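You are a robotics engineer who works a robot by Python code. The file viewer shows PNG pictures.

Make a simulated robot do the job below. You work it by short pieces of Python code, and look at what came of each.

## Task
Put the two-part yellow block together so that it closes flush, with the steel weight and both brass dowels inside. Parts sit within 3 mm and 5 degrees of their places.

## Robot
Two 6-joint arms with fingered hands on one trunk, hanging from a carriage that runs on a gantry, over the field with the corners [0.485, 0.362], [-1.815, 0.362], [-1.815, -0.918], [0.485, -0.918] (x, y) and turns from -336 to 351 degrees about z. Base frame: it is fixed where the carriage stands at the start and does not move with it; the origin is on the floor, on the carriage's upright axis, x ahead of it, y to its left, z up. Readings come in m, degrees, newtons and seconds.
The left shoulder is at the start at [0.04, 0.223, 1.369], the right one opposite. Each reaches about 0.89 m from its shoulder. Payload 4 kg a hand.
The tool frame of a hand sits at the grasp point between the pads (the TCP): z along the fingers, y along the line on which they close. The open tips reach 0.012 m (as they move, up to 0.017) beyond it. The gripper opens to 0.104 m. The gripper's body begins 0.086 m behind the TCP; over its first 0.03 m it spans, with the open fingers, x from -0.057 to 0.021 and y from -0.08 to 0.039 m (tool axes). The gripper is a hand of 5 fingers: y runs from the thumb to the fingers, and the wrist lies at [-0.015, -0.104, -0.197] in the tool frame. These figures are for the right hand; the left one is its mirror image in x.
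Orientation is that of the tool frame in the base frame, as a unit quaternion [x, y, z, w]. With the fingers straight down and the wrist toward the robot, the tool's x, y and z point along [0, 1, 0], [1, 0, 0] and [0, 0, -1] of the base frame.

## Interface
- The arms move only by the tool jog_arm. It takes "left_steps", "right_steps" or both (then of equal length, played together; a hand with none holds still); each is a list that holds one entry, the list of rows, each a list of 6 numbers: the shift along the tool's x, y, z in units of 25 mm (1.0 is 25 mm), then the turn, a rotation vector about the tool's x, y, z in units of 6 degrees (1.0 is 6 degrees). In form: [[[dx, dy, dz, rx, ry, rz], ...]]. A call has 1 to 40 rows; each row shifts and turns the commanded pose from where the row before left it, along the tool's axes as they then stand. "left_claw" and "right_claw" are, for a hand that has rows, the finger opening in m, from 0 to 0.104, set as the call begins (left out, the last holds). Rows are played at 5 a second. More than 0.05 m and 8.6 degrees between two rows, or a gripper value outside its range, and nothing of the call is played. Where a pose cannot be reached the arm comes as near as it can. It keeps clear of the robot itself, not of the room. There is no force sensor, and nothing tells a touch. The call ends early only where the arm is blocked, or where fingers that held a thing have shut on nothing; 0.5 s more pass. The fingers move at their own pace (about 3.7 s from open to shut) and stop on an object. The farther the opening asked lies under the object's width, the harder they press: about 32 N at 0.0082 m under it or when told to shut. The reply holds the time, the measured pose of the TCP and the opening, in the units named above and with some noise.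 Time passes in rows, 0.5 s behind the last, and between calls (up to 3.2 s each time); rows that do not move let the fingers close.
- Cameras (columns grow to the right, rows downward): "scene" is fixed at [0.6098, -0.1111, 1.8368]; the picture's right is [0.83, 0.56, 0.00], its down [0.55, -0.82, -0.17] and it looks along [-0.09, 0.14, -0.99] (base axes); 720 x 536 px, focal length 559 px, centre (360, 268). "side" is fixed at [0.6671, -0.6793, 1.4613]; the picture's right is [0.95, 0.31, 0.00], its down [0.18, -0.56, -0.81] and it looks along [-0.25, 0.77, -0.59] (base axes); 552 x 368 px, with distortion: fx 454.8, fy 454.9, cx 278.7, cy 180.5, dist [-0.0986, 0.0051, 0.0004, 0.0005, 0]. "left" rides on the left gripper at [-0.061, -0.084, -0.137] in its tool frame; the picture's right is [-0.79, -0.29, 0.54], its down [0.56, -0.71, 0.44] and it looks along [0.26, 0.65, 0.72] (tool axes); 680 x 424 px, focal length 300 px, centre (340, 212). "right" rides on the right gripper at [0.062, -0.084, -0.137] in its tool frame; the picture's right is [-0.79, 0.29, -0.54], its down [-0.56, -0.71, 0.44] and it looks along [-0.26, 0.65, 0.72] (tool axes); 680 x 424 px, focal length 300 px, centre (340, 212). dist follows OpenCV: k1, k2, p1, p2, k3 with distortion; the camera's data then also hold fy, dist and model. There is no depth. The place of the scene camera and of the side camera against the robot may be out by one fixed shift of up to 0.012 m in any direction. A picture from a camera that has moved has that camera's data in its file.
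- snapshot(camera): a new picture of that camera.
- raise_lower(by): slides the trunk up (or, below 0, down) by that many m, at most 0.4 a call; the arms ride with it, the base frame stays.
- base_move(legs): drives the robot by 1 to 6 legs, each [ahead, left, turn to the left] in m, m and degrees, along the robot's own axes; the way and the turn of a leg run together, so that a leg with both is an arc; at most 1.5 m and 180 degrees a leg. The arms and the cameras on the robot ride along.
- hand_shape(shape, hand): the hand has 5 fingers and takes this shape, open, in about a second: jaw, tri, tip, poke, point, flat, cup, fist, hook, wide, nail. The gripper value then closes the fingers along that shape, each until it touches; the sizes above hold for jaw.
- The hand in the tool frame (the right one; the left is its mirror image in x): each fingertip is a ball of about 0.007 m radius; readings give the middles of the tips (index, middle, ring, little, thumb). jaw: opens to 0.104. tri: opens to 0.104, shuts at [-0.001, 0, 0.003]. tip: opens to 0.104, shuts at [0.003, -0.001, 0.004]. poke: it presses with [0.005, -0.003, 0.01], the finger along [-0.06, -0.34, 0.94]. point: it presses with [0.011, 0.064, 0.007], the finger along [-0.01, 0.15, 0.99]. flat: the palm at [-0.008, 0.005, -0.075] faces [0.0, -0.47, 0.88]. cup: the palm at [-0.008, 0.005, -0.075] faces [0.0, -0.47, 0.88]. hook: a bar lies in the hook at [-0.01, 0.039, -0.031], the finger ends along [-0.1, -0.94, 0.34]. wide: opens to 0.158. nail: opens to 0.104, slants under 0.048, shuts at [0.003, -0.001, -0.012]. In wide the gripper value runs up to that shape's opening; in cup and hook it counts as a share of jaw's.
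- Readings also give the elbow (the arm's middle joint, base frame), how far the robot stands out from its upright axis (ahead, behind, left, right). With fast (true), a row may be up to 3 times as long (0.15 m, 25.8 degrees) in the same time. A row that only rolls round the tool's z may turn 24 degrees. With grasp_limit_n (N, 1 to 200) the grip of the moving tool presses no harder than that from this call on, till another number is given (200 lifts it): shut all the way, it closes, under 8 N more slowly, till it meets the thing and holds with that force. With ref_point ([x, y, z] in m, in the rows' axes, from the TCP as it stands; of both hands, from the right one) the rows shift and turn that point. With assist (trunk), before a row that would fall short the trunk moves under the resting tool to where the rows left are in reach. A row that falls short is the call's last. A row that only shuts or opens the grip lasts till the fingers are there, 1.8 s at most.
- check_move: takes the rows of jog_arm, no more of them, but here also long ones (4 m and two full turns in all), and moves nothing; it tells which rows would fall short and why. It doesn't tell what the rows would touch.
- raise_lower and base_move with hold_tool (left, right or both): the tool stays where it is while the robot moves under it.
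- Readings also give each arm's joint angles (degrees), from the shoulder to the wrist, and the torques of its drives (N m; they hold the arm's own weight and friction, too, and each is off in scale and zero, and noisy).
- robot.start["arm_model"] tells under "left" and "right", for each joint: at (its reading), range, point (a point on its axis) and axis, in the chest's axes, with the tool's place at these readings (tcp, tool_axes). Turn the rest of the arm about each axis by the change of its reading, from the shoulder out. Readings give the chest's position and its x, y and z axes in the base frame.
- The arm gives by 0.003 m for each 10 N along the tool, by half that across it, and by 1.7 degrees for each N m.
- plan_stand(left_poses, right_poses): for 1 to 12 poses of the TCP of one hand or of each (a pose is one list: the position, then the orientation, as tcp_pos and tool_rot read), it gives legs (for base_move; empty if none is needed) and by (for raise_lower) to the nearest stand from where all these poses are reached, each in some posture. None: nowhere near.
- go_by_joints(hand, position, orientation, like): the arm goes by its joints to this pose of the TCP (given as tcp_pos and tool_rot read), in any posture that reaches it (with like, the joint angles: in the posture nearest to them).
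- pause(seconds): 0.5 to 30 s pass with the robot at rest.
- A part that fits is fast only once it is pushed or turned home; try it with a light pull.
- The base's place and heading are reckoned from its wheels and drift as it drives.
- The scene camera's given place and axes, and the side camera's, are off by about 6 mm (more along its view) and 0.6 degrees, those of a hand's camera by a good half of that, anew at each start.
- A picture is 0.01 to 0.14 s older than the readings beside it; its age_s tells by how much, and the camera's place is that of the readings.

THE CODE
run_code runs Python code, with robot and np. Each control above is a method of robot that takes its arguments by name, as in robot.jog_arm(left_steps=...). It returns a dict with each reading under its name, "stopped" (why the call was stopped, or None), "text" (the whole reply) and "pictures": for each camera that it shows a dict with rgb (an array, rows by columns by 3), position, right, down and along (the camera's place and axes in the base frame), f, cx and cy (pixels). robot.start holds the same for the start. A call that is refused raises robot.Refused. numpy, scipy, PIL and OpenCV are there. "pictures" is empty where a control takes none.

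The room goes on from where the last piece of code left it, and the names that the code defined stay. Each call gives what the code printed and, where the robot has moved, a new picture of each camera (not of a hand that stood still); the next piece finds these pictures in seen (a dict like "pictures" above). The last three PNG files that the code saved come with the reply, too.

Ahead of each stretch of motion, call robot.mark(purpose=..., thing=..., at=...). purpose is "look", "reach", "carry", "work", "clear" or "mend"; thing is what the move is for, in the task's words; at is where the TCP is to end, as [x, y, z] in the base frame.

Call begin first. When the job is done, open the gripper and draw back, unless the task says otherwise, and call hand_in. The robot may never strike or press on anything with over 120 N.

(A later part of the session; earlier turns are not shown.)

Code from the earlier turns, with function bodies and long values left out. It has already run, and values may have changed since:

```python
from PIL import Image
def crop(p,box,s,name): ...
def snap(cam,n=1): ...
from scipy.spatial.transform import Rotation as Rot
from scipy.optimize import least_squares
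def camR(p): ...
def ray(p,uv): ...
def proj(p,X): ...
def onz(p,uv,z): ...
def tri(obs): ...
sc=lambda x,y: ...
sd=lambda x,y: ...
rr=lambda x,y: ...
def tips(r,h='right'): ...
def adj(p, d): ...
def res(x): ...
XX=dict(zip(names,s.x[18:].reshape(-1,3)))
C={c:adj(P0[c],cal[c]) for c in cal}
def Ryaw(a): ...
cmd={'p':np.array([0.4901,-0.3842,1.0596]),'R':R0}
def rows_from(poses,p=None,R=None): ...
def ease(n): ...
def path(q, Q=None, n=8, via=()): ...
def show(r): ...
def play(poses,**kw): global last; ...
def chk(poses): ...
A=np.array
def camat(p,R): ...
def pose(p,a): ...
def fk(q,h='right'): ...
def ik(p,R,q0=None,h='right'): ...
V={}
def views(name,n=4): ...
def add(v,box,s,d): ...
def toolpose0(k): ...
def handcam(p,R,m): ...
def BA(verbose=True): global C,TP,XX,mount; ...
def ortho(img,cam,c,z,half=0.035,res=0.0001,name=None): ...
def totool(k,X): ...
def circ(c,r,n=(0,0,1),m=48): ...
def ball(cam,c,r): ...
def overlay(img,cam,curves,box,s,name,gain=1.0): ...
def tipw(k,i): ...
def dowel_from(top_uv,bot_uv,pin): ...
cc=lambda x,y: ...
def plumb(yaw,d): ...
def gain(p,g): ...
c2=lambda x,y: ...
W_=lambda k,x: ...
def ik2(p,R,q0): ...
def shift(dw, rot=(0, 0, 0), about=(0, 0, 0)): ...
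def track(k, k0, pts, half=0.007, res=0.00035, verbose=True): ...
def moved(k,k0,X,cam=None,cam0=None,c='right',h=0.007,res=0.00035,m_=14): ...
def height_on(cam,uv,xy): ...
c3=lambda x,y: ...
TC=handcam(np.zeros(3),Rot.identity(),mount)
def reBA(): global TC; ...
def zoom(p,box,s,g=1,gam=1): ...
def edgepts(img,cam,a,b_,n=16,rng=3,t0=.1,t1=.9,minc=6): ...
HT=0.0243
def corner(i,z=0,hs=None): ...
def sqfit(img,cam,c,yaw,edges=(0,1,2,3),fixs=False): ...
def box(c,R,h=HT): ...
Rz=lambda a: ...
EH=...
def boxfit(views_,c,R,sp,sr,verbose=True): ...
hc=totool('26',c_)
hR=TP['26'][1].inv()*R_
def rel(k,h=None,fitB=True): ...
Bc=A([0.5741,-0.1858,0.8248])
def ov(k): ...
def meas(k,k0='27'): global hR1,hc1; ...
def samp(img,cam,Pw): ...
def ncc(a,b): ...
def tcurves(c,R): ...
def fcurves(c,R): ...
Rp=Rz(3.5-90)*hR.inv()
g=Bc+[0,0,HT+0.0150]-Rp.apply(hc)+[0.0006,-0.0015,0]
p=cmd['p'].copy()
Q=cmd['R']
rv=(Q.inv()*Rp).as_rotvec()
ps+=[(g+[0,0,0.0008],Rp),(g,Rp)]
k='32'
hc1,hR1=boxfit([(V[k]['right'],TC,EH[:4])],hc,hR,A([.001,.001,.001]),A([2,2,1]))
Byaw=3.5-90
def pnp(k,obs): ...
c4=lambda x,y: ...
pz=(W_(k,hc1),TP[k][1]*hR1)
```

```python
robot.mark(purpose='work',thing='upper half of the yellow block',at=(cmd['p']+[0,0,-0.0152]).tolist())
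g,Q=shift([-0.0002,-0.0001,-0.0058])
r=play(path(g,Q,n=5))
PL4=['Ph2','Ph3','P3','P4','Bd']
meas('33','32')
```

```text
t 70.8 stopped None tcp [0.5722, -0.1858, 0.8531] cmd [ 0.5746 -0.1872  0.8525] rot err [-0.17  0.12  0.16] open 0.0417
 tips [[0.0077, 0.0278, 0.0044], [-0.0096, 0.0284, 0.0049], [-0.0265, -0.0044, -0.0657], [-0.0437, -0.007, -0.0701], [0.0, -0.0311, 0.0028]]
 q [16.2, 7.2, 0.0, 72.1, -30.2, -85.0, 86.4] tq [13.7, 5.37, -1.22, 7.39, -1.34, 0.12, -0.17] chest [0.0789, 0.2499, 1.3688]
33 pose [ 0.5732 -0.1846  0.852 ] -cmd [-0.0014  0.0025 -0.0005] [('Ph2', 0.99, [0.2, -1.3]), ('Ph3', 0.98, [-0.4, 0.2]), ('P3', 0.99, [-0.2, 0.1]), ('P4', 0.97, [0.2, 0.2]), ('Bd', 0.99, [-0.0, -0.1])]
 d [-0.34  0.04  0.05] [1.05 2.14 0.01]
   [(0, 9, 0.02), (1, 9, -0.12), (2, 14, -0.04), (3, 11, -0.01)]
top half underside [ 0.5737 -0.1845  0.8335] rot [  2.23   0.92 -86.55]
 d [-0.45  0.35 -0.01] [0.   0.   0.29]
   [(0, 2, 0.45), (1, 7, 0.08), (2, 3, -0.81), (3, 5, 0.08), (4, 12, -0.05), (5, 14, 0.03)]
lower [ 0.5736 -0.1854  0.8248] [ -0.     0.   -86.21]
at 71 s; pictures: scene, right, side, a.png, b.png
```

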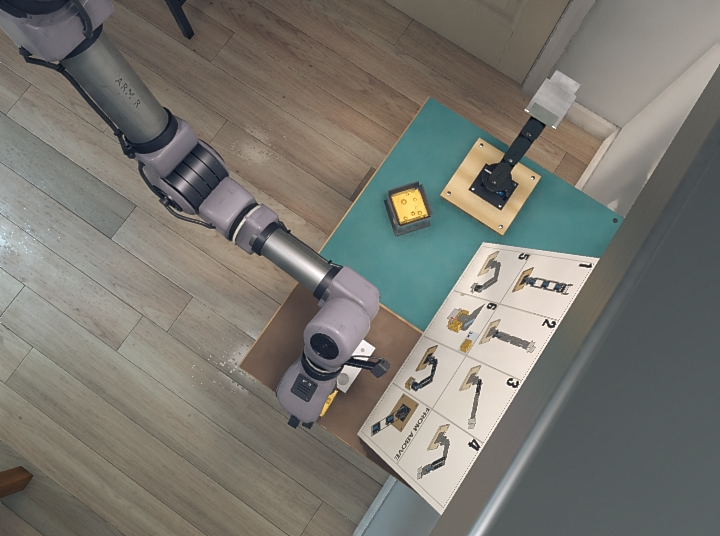

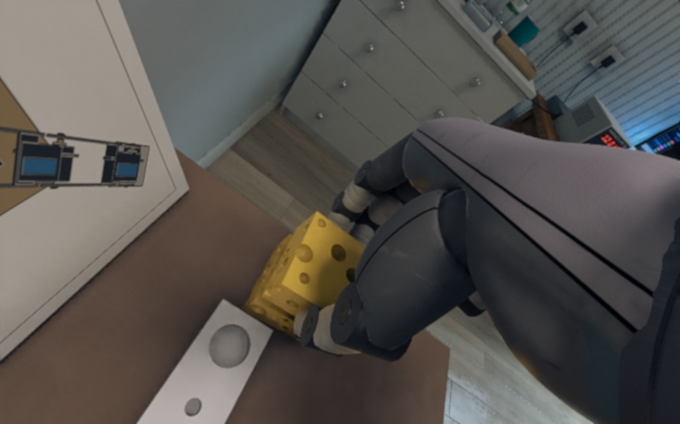

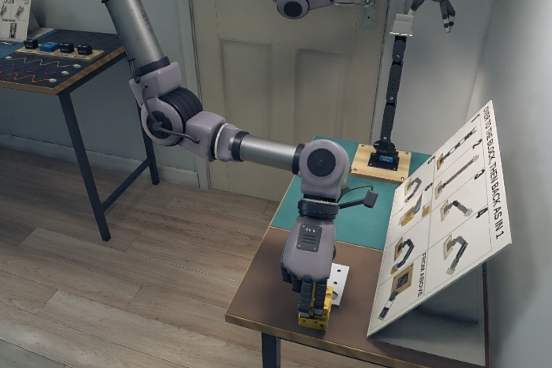

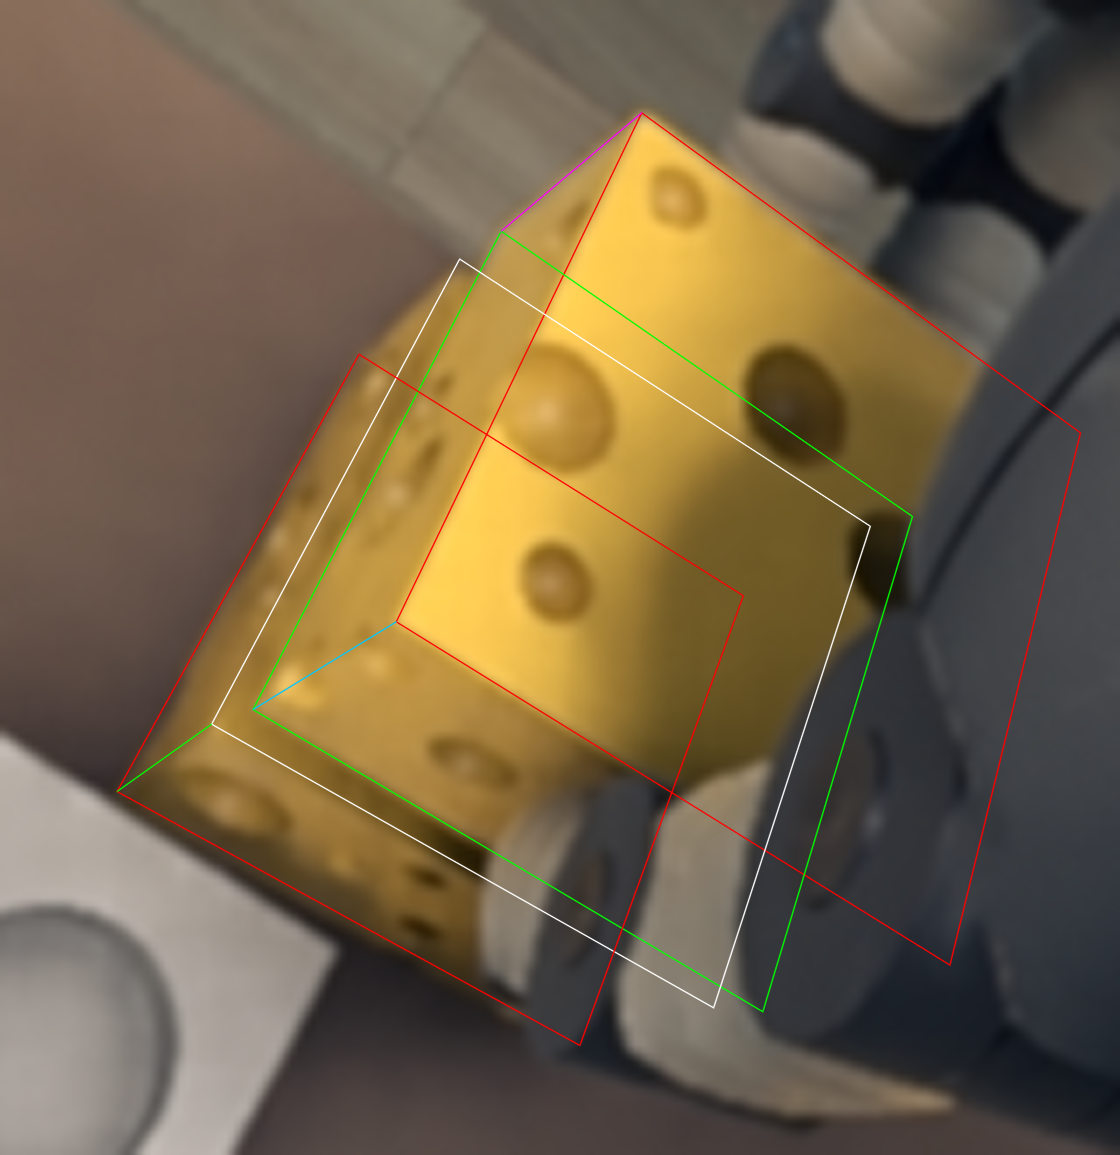

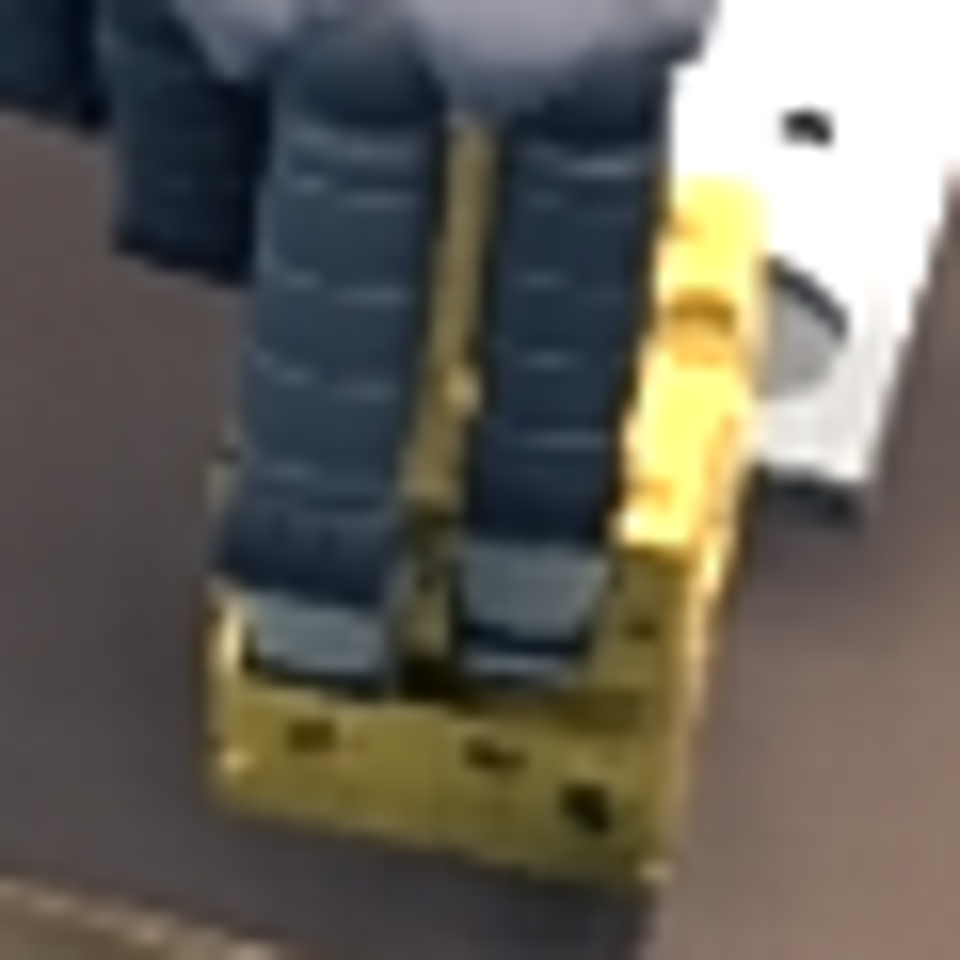

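```python
g,Q=shift([0.0007,-0.0005,-0.0055])
r=play(path(g,Q,n=5,via=[cmd['p']+[0.0007,-0.0005,-0.0015]]))
meas('34','32')
```

```text
t 72.2 stopped None tcp [0.574, -0.1849, 0.8473] cmd [ 0.5753 -0.1877  0.847 ] rot err [-0.17  0.12  0.16] open 0.0417
 tips [[0.0077, 0.0278, 0.0044], [-0.0096, 0.0284, 0.0049], [-0.0265, -0.0044, -0.0657], [-0.0437, -0.007, -0.0701], [0.0, -0.0311, 0.0028]]
 q [16.5, 7.1, 0.0, 70.5, -30.3, -83.9, 87.0] tq [13.95, 5.35, -1.08, 6.92, -1.35, 0.12, -0.13] chest [0.0789, 0.2498, 1.3688]
34 pose [ 0.5752 -0.1845  0.847 ] -cmd [-0.0001  0.0031 -0.    ] [('Ph2', 0.99, [-0.9, 1.0]), ('Ph3', 0.97, [-0.0, -0.3]), ('P3', 1.0, [0.2, -0.1]), ('P4', 0.95, [0.1, -0.3]), ('Bd', 0.99, [0.0, 0.6])]
 d [-0.31  0.01  0.09] [1.01 2.04 0.03]
   [(0, 9, -0.02), (1, 9, -0.03), (2, 14, -0.08), (3, 11, -0.0)]
top half underside [ 0.5756 -0.1843  0.8284] rot [  2.09   0.92 -86.65]
 d [ 0.39 -0.47  0.01] [ 0.   -0.01 -0.15]
   [(0, 4, 0.23), (1, 6, -0.17), (3, 5, -0.51), (4, 12, 0.56), (5, 25, -0.19)]
lower [ 0.5745 -0.1863  0.8248] [  0.01  -0.   -86.65]
at 72 s; pictures: scene, right, side, a.png, b.png
```

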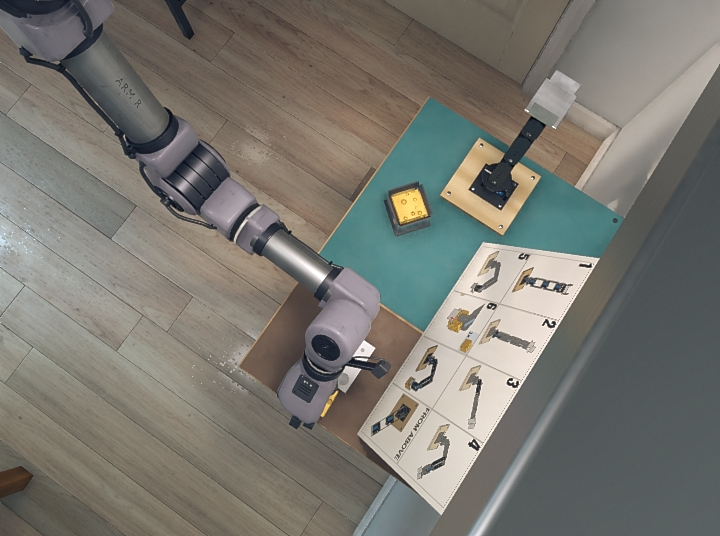

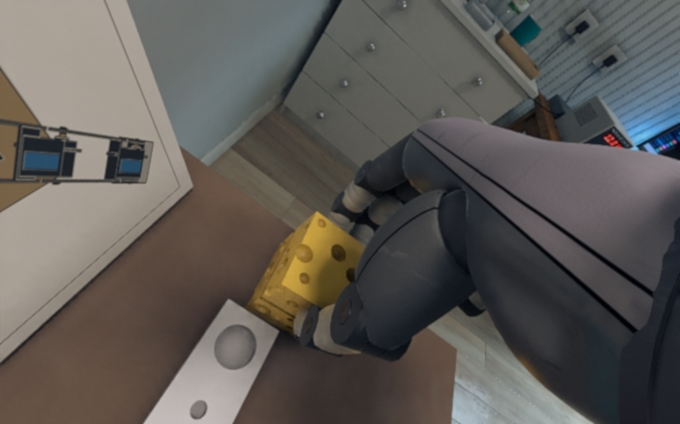

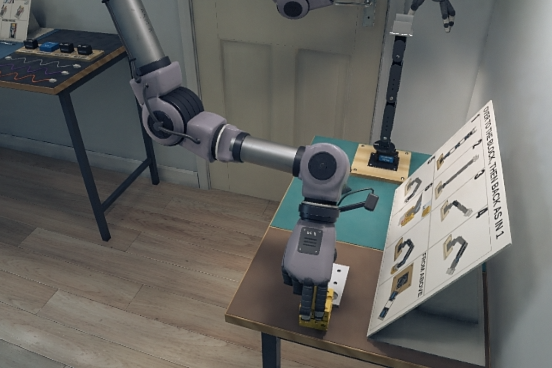

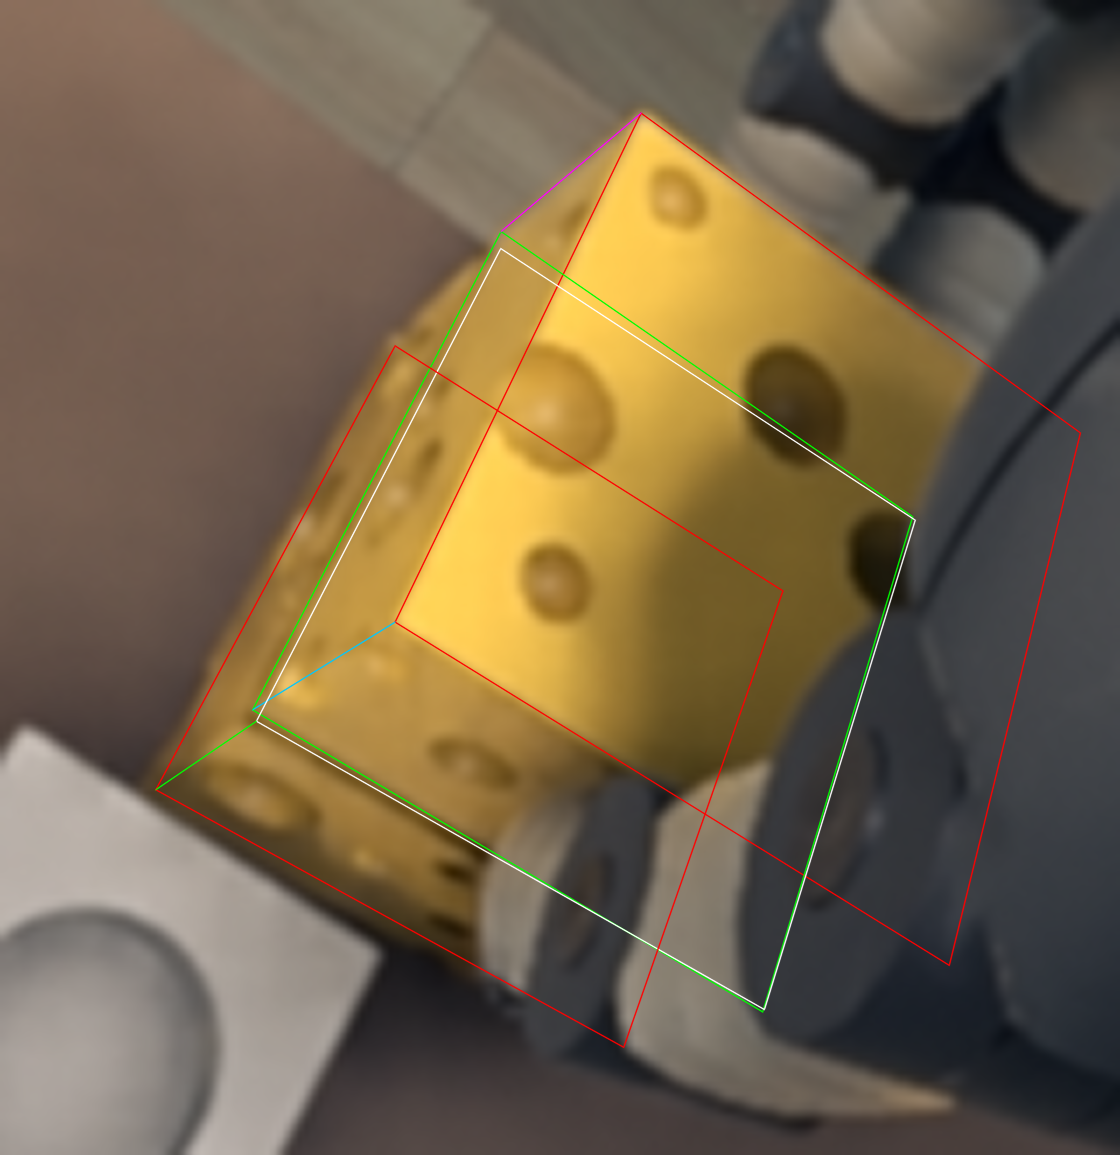

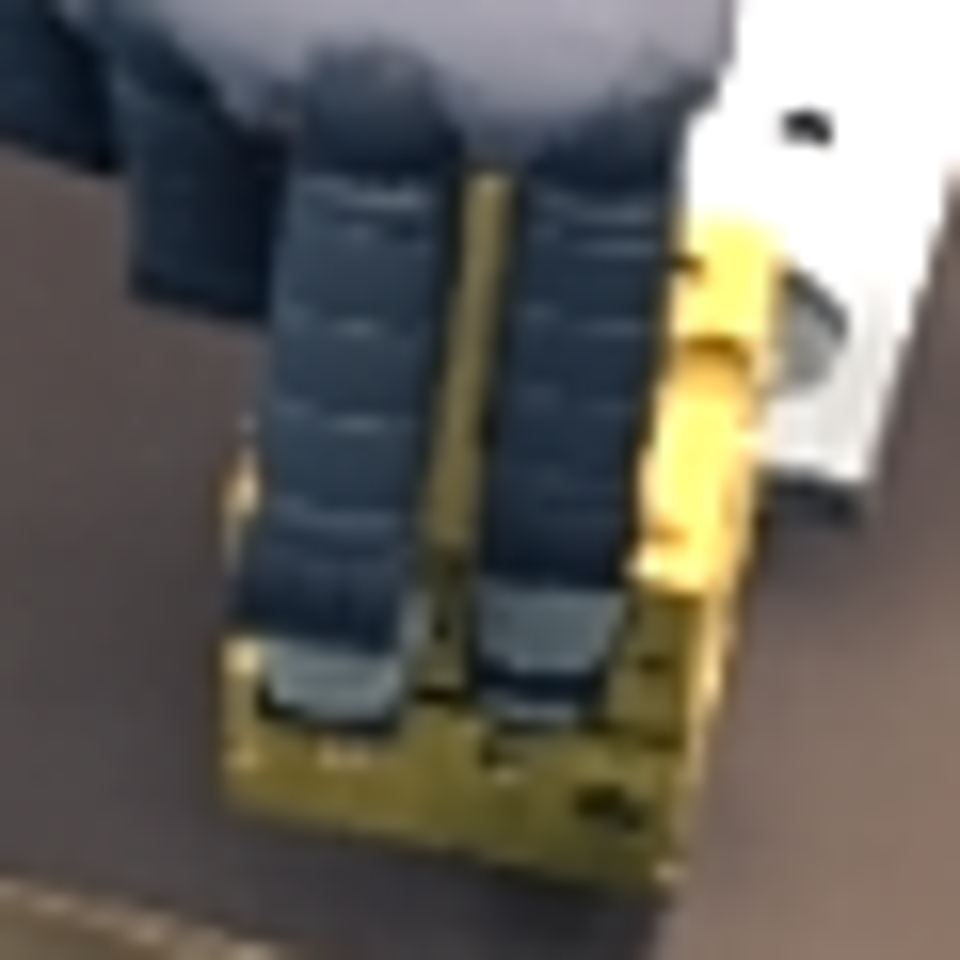

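```python
g,Q=shift([-0.0002,-0.0004,-0.0072],(0,1.5,0),hc1+[0,0,HT])
r=play(path(g,Q,n=6))
Bc=A([0.5755,-0.1851,0.8248])
meas('35','32')
```

```text
t 73.8 stopped None tcp [0.5753, -0.1872, 0.842] cmd [ 0.5756 -0.1881  0.8398] rot err [-0.33  0.01  0.05] open 0.0419
 tips [[0.0077, 0.0278, 0.0044], [-0.0099, 0.0276, 0.0047], [-0.0265, -0.0044, -0.0657], [-0.0437, -0.007, -0.0701], [0.0, -0.0311, 0.0028]]
 q [17.7, 7.0, 0.0, 68.1, -30.7, -84.0, 86.6] tq [12.15, 3.72, -1.17, 5.13, -0.57, 0.08, -0.24] chest [0.0791, 0.2497, 1.3689]
35 pose [ 0.5756 -0.186   0.8426] -cmd [-0.      0.0021  0.0028] [('Ph2', 0.96, [-2.7, 5.2]), ('Ph3', 0.95, [0.0, -0.5]), ('P3', 1.0, [0.2, -0.3]), ('P4', 0.96, [0.1, -0.0]), ('Bd', 1.0, [-0.1, 0.3])]
 d [-0.5  -0.   -0.19] [ 0.16  1.8  -0.16]
   [(0, 9, -0.02), (1, 9, -0.14), (2, 14, -0.0), (3, 11, 0.02)]
top half underside [ 0.5752 -0.1862  0.8243] rot [  0.25  -0.03 -86.43]
 d [-0.25  0.61 -0.01] [0.   0.01 2.21]
   [(0, 4, -0.02), (1, 2, 0.54), (3, 5, 0.65), (4, 11, -0.36), (5, 13, 0.72)]
lower [ 0.5752 -0.1845  0.8248] [ -0.01   0.   -84.29]
at 74 s; pictures: scene, right, side, a.png, b.png
```

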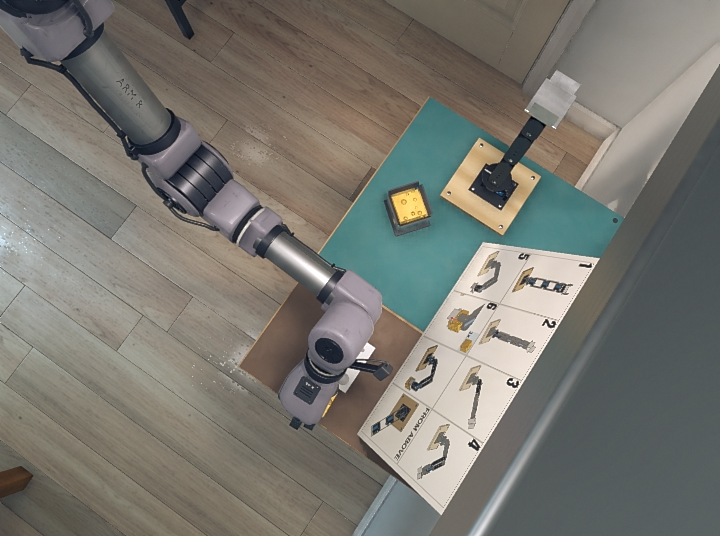

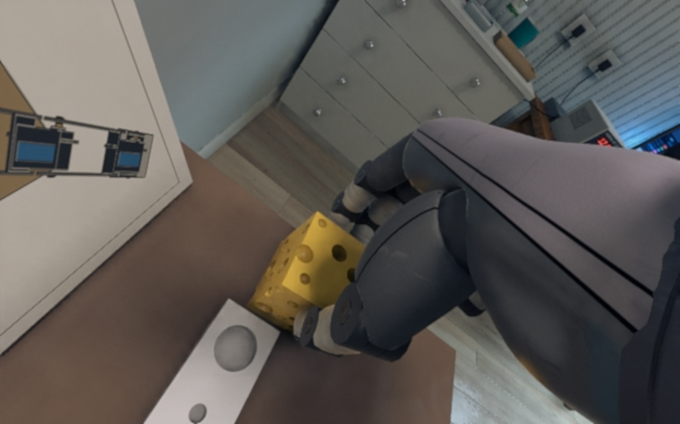

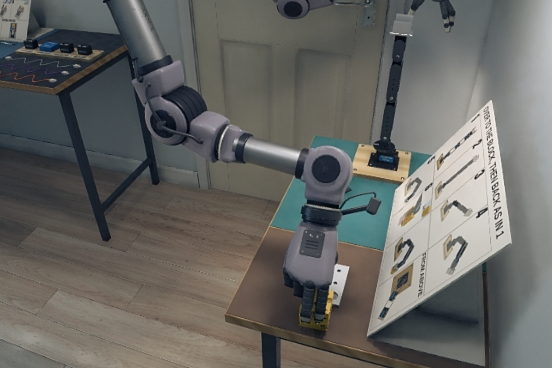

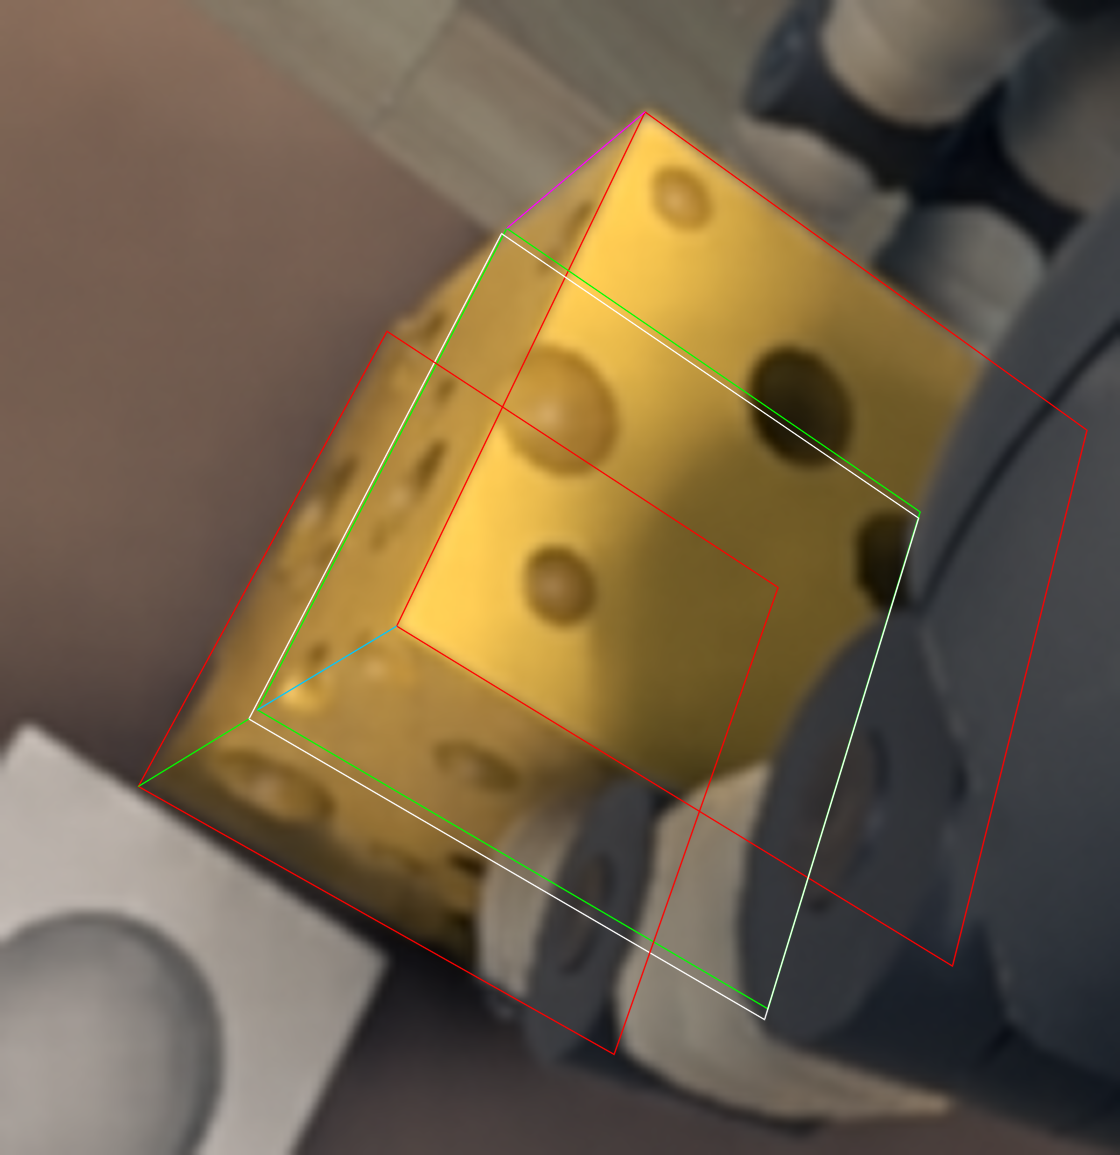

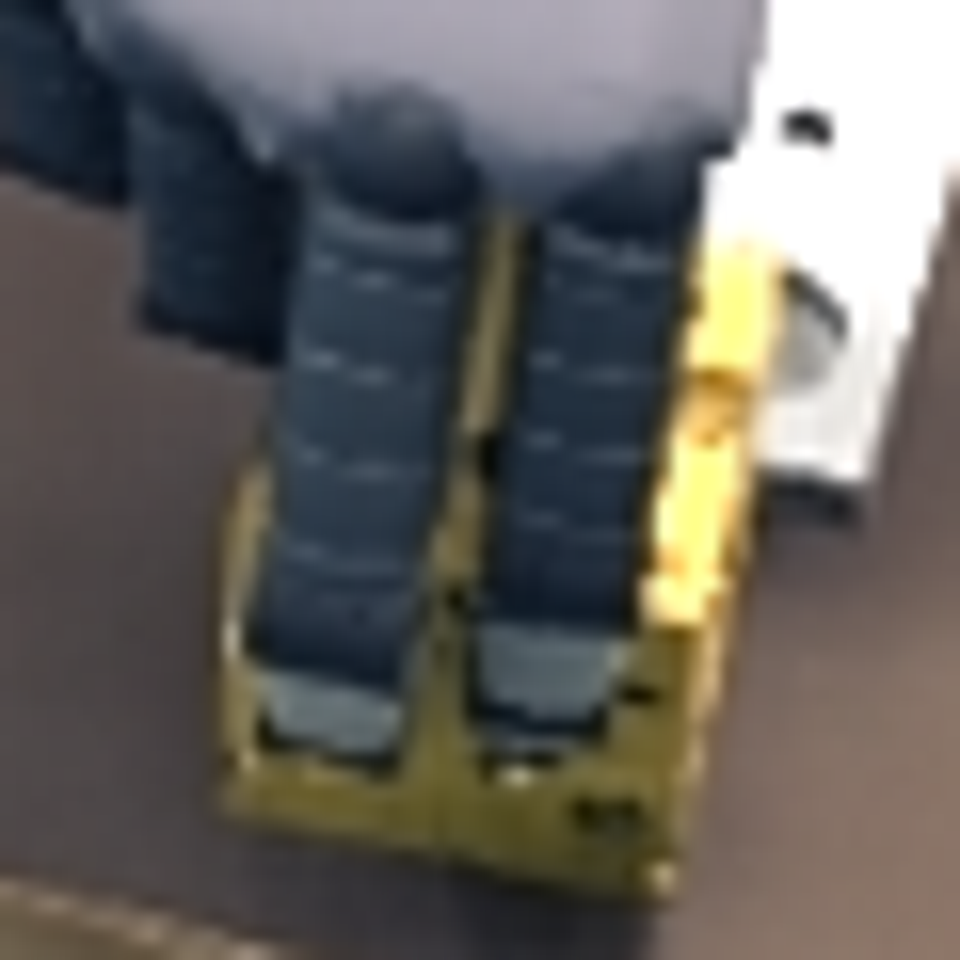

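```python
pHome=cmd['p'].copy()
g,Q=shift([0,0,0.0052])
robot.mark(purpose='work',thing='upper half of the yellow block',at=g.tolist())
r=play(path(g,Q,n=4))
PL4=['Ph3','P3','P4','Bd']
meas('36','35')
Image.fromarray(np.hstack([zoom(V[j]['right'],(235,200,345,345),6,1.4) for j in('35','36')])).save('a.png')
Image.fromarray(np.hstack([zoom(V[j]['side'],(293,290,338,337),14,1.5) for j in('35','36')])).save('b.png')
```

```text
t 75.5 stopped None tcp [0.5736, -0.1879, 0.8454] cmd [ 0.5756 -0.1881  0.845 ] rot err [-0.21  0.02  0.16] open 0.0427
 tips [[0.0077, 0.0278, 0.0044], [-0.0106, 0.0282, 0.0043], [-0.0265, -0.0044, -0.0657], [-0.0437, -0.007, -0.0701], [0.0008, -0.0309, 0.0031]]
 q [17.7, 7.2, 0.0, 68.6, -30.5, -84.6, 86.2] tq [14.83, 5.15, -1.05, 7.4, -1.51, -0.05, -0.21] chest [0.0789, 0.2499, 1.3688]
36 pose [ 0.5753 -0.1863  0.8451] -cmd [-0.0003  0.0017  0.0001] [('Ph3', 0.99, [0.1, -0.0]), ('P3', 1.0, [0.0, -0.1]), ('P4', 0.98, [-0.2, 0.3]), ('Bd', 1.0, [-0.0, -0.0])]
 d [ 0.12 -0.14  0.26] [0.13 0.61 0.39]
   [(0, 9, 0.01), (1, 9, 0.09), (2, 14, 0.01), (3, 10, -0.01)]
top half underside [ 0.5751 -0.1864  0.8263] rot [ -0.95  -0.02 -87.  ]
 d [-0.18  0.59 -0.01] [ 0.    0.   -0.35]
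   [(0, 4, 0.31), (3, 5, 0.37), (4, 1, -1.71), (5, 16, 0.23)]
lower [ 0.5753 -0.1845  0.8248] [ -0.     0.   -86.85]
at 76 s; pictures: scene, side, a.png, b.png
```

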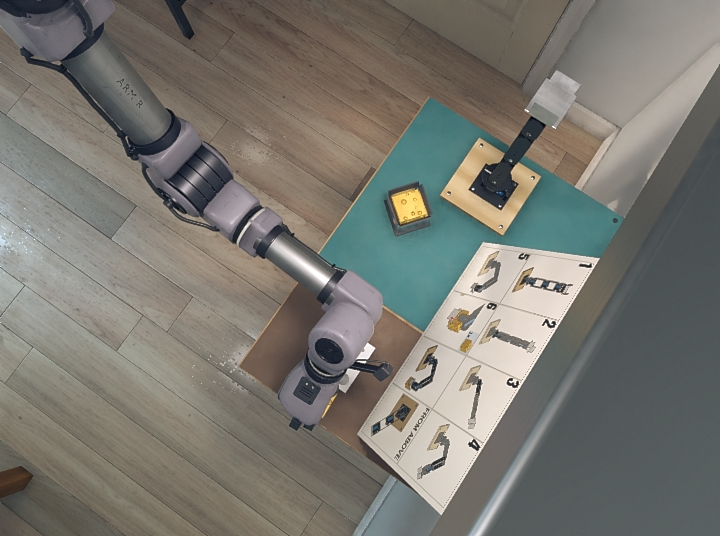

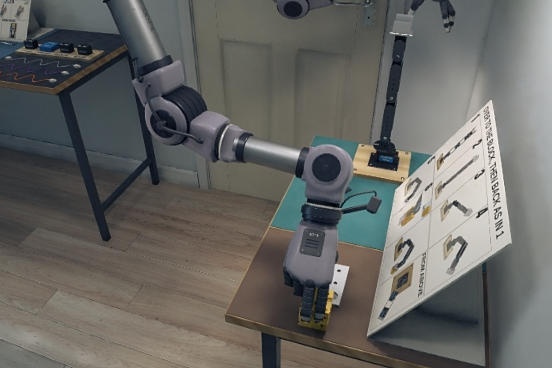

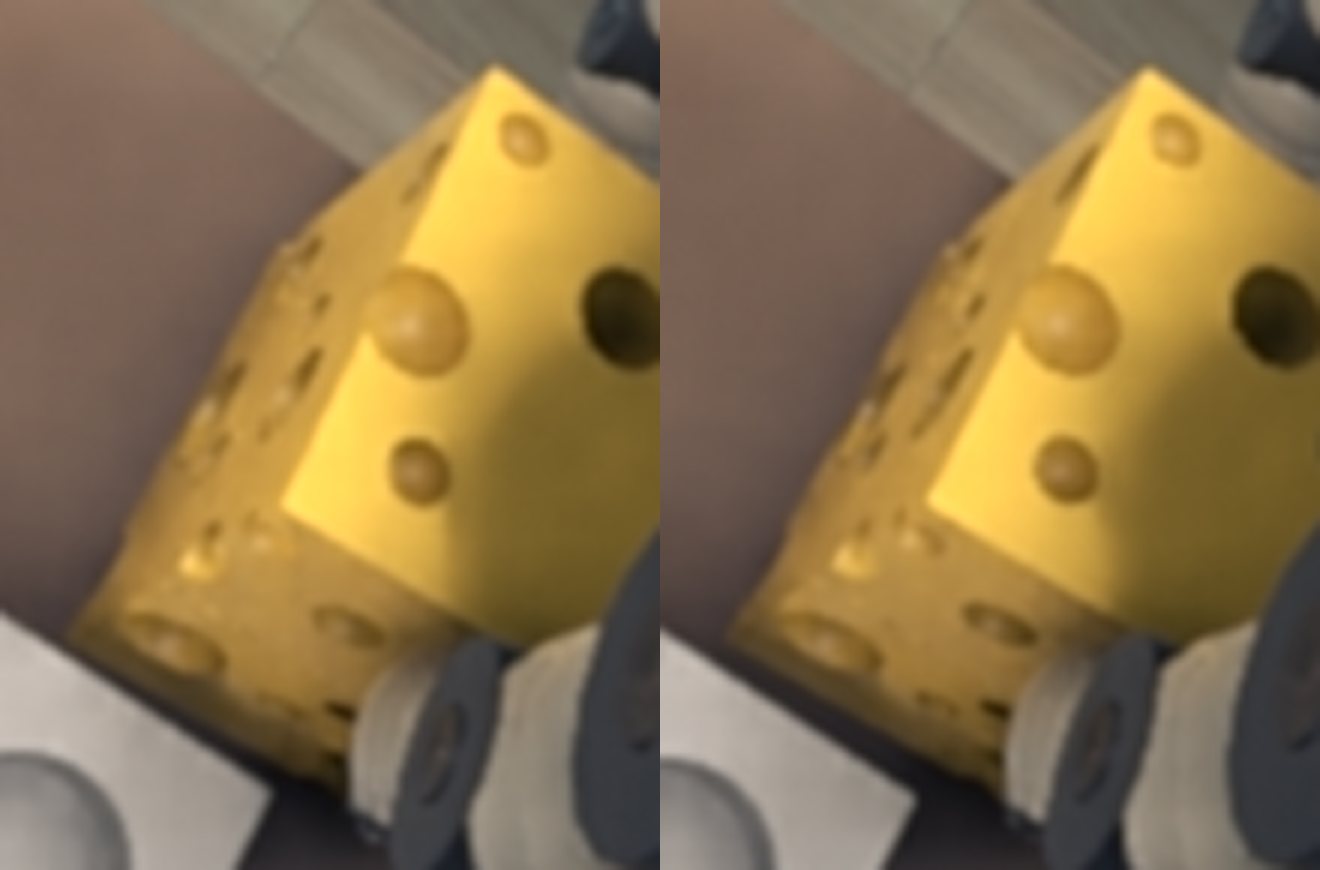

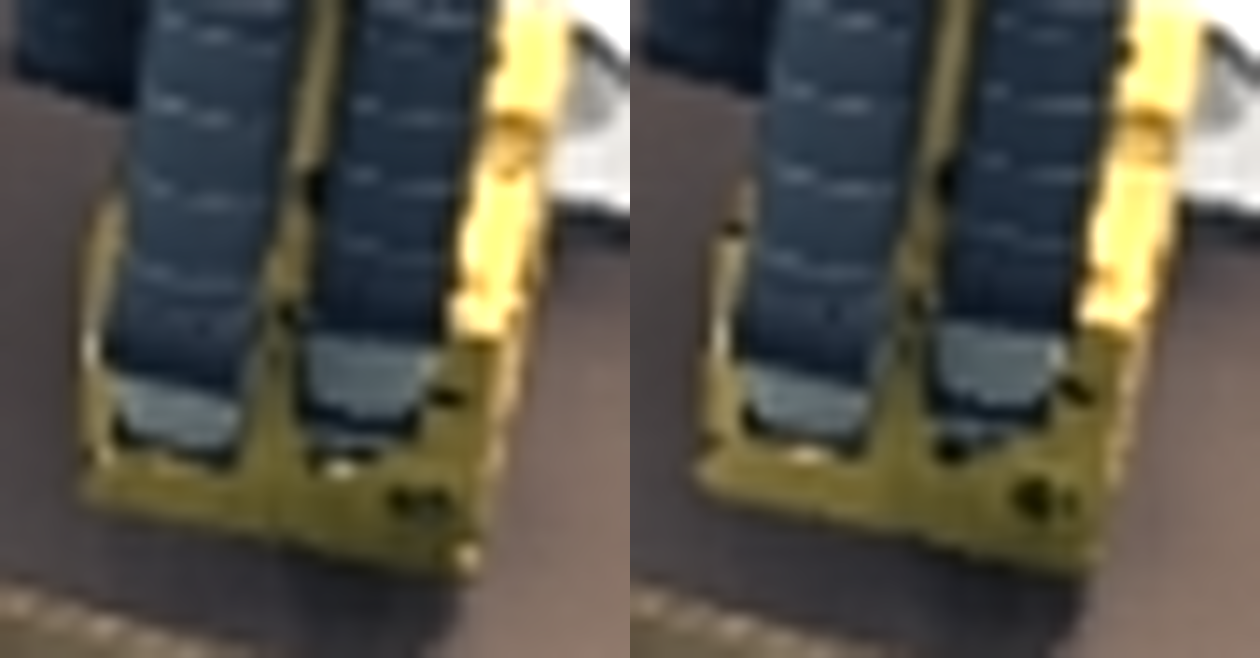

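```python
g,Q=shift([0,0,-0.0032])
robot.mark(purpose='carry',thing='yellow block',at=g.tolist())
r=play(path(g,Q,n=3))
p=cmd['p'].copy();e=A([0.47,-0.12,0.96])
ps=[(p,Q),(p,Q),(p+[0,0,0.001],Q)]+path(e,Q,n=11,via=[p+[0,0,0.06],p+[0,0,0.09]])
chk(ps)
robot.mark(purpose='clear',thing='yellow block',at=e.tolist())
r=play(ps,right_claw=0.085)
v=views('37',10)
crop(gain(v['side'],1.2),(280,260,365,340),12,'a.png')
crop(v['scene'],(280,330,390,430),9,'b.png')
for c in('scene','side'): print(c,sqfit(v[c],C[c],A([0.5752,-0.1862,0.8488]),3.4))
for n in('Ph1','Ph2','P1'): print(n,moved('37','0',XX[n],c='side'))
```

```text
t 76.5 stopped None tcp [0.5755, -0.1884, 0.8423] cmd [ 0.5756 -0.1881  0.8418] rot err [-0.21  0.02  0.16] open 0.0423
 tips [[0.0077, 0.0278, 0.0044], [-0.0106, 0.0282, 0.0043], [-0.0265, -0.0044, -0.0657], [-0.0437, -0.007, -0.0701], [0.0004, -0.031, 0.0025]]
 q [17.8, 7.2, 0.0, 68.1, -30.5, -84.1, 86.4] tq [13.79, 4.9, -0.93, 6.65, -1.16, 0.12, -0.16] chest [0.0789, 0.2498, 1.3689]
every row is in reach
right fingertips at the last pose, as now bent (base frame): [[0.479, -0.147, 0.956], [0.461, -0.148, 0.957], [0.443, -0.116, 1.027], [0.427, -0.115, 1.031], [0.467, -0.089, 0.957]]
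t 80.9 stopped None tcp [0.4684, -0.1198, 0.9602] cmd [ 0.47 -0.12  0.96] rot err [-0.33  0.01  0.05] open 0.0871
 tips [[0.0108, 0.0485, 0.0041], [-0.0091, 0.0488, 0.0038], [-0.026, -0.0067, -0.0558], [-0.0419, -0.0097, -0.062], [-0.0007, -0.0506, 0.0028]]
 q [3.6, -1.2, 0.0, 109.5, -40.6, -106.8, 71.5] tq [10.7, 2.83, -0.96, 6.47, -1.22, 0.13, -0.21] chest [0.0788, 0.25, 1.3688]
scene (array([ 0.5756, -0.1865,  3.5778,  0.0247]), 64, np.float64(0.1))
side (array([ 0.576 , -0.1867,  3.3476,  0.0246]), 60, np.float64(0.1))
Ph1 [ 0.0001 -0.0002  0.9919]
Ph2 [-0.      0.      0.9994]
P1 [ 0.     -0.      0.9998]
at 81 s; pictures: scene, right, side, a.png, b.png
```

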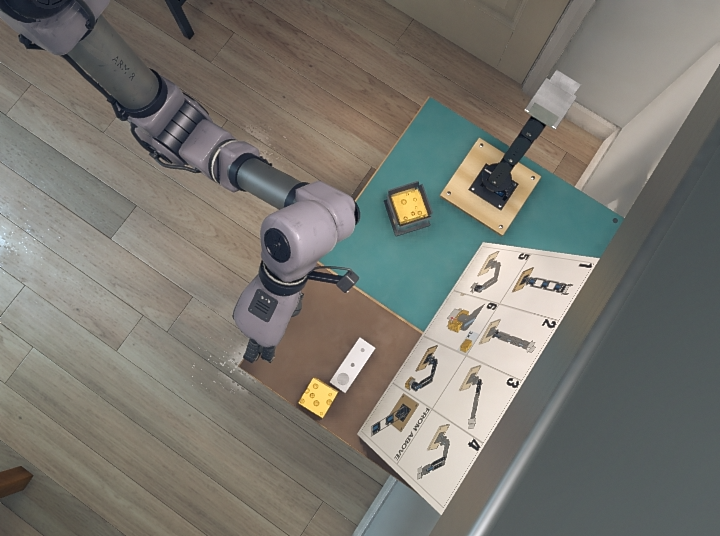

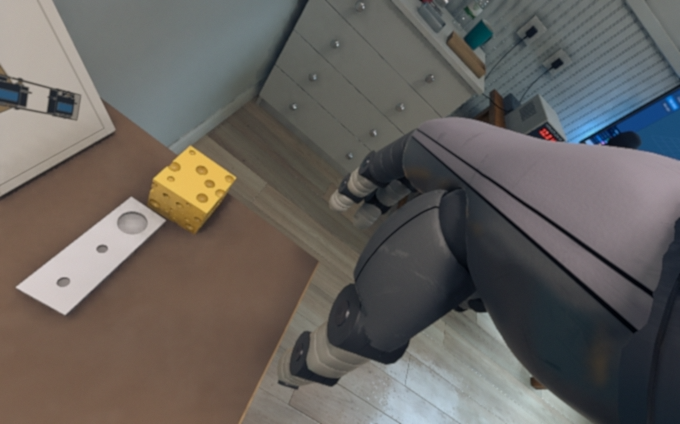

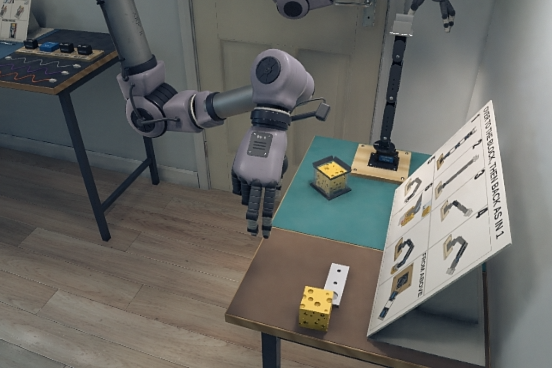

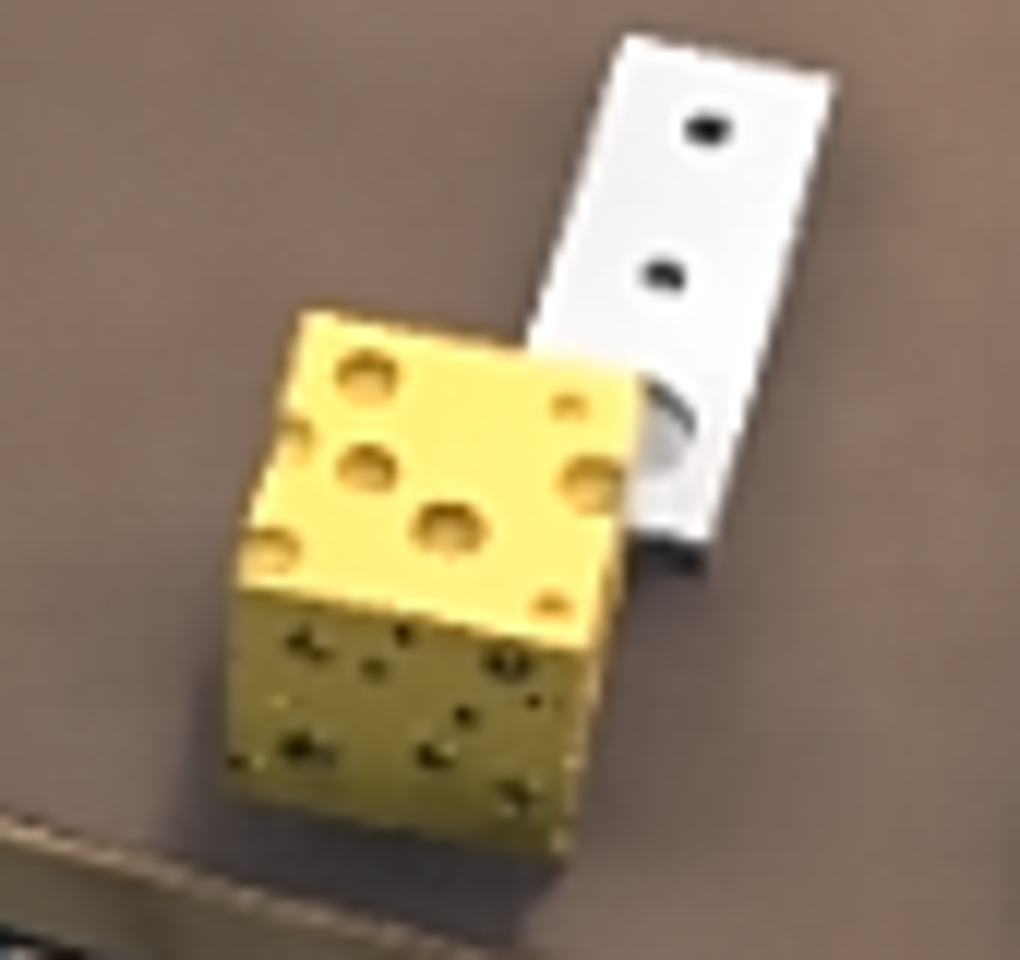

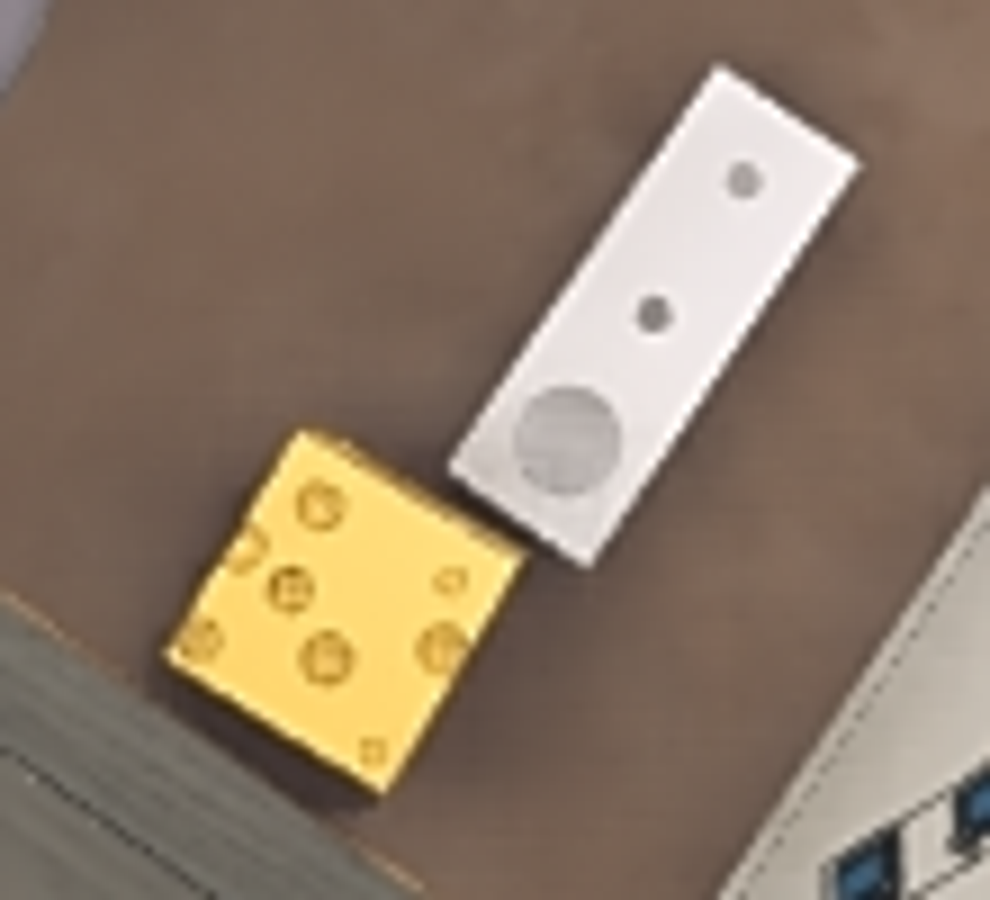

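Request:
hand_in()

```text
Handed in.
```

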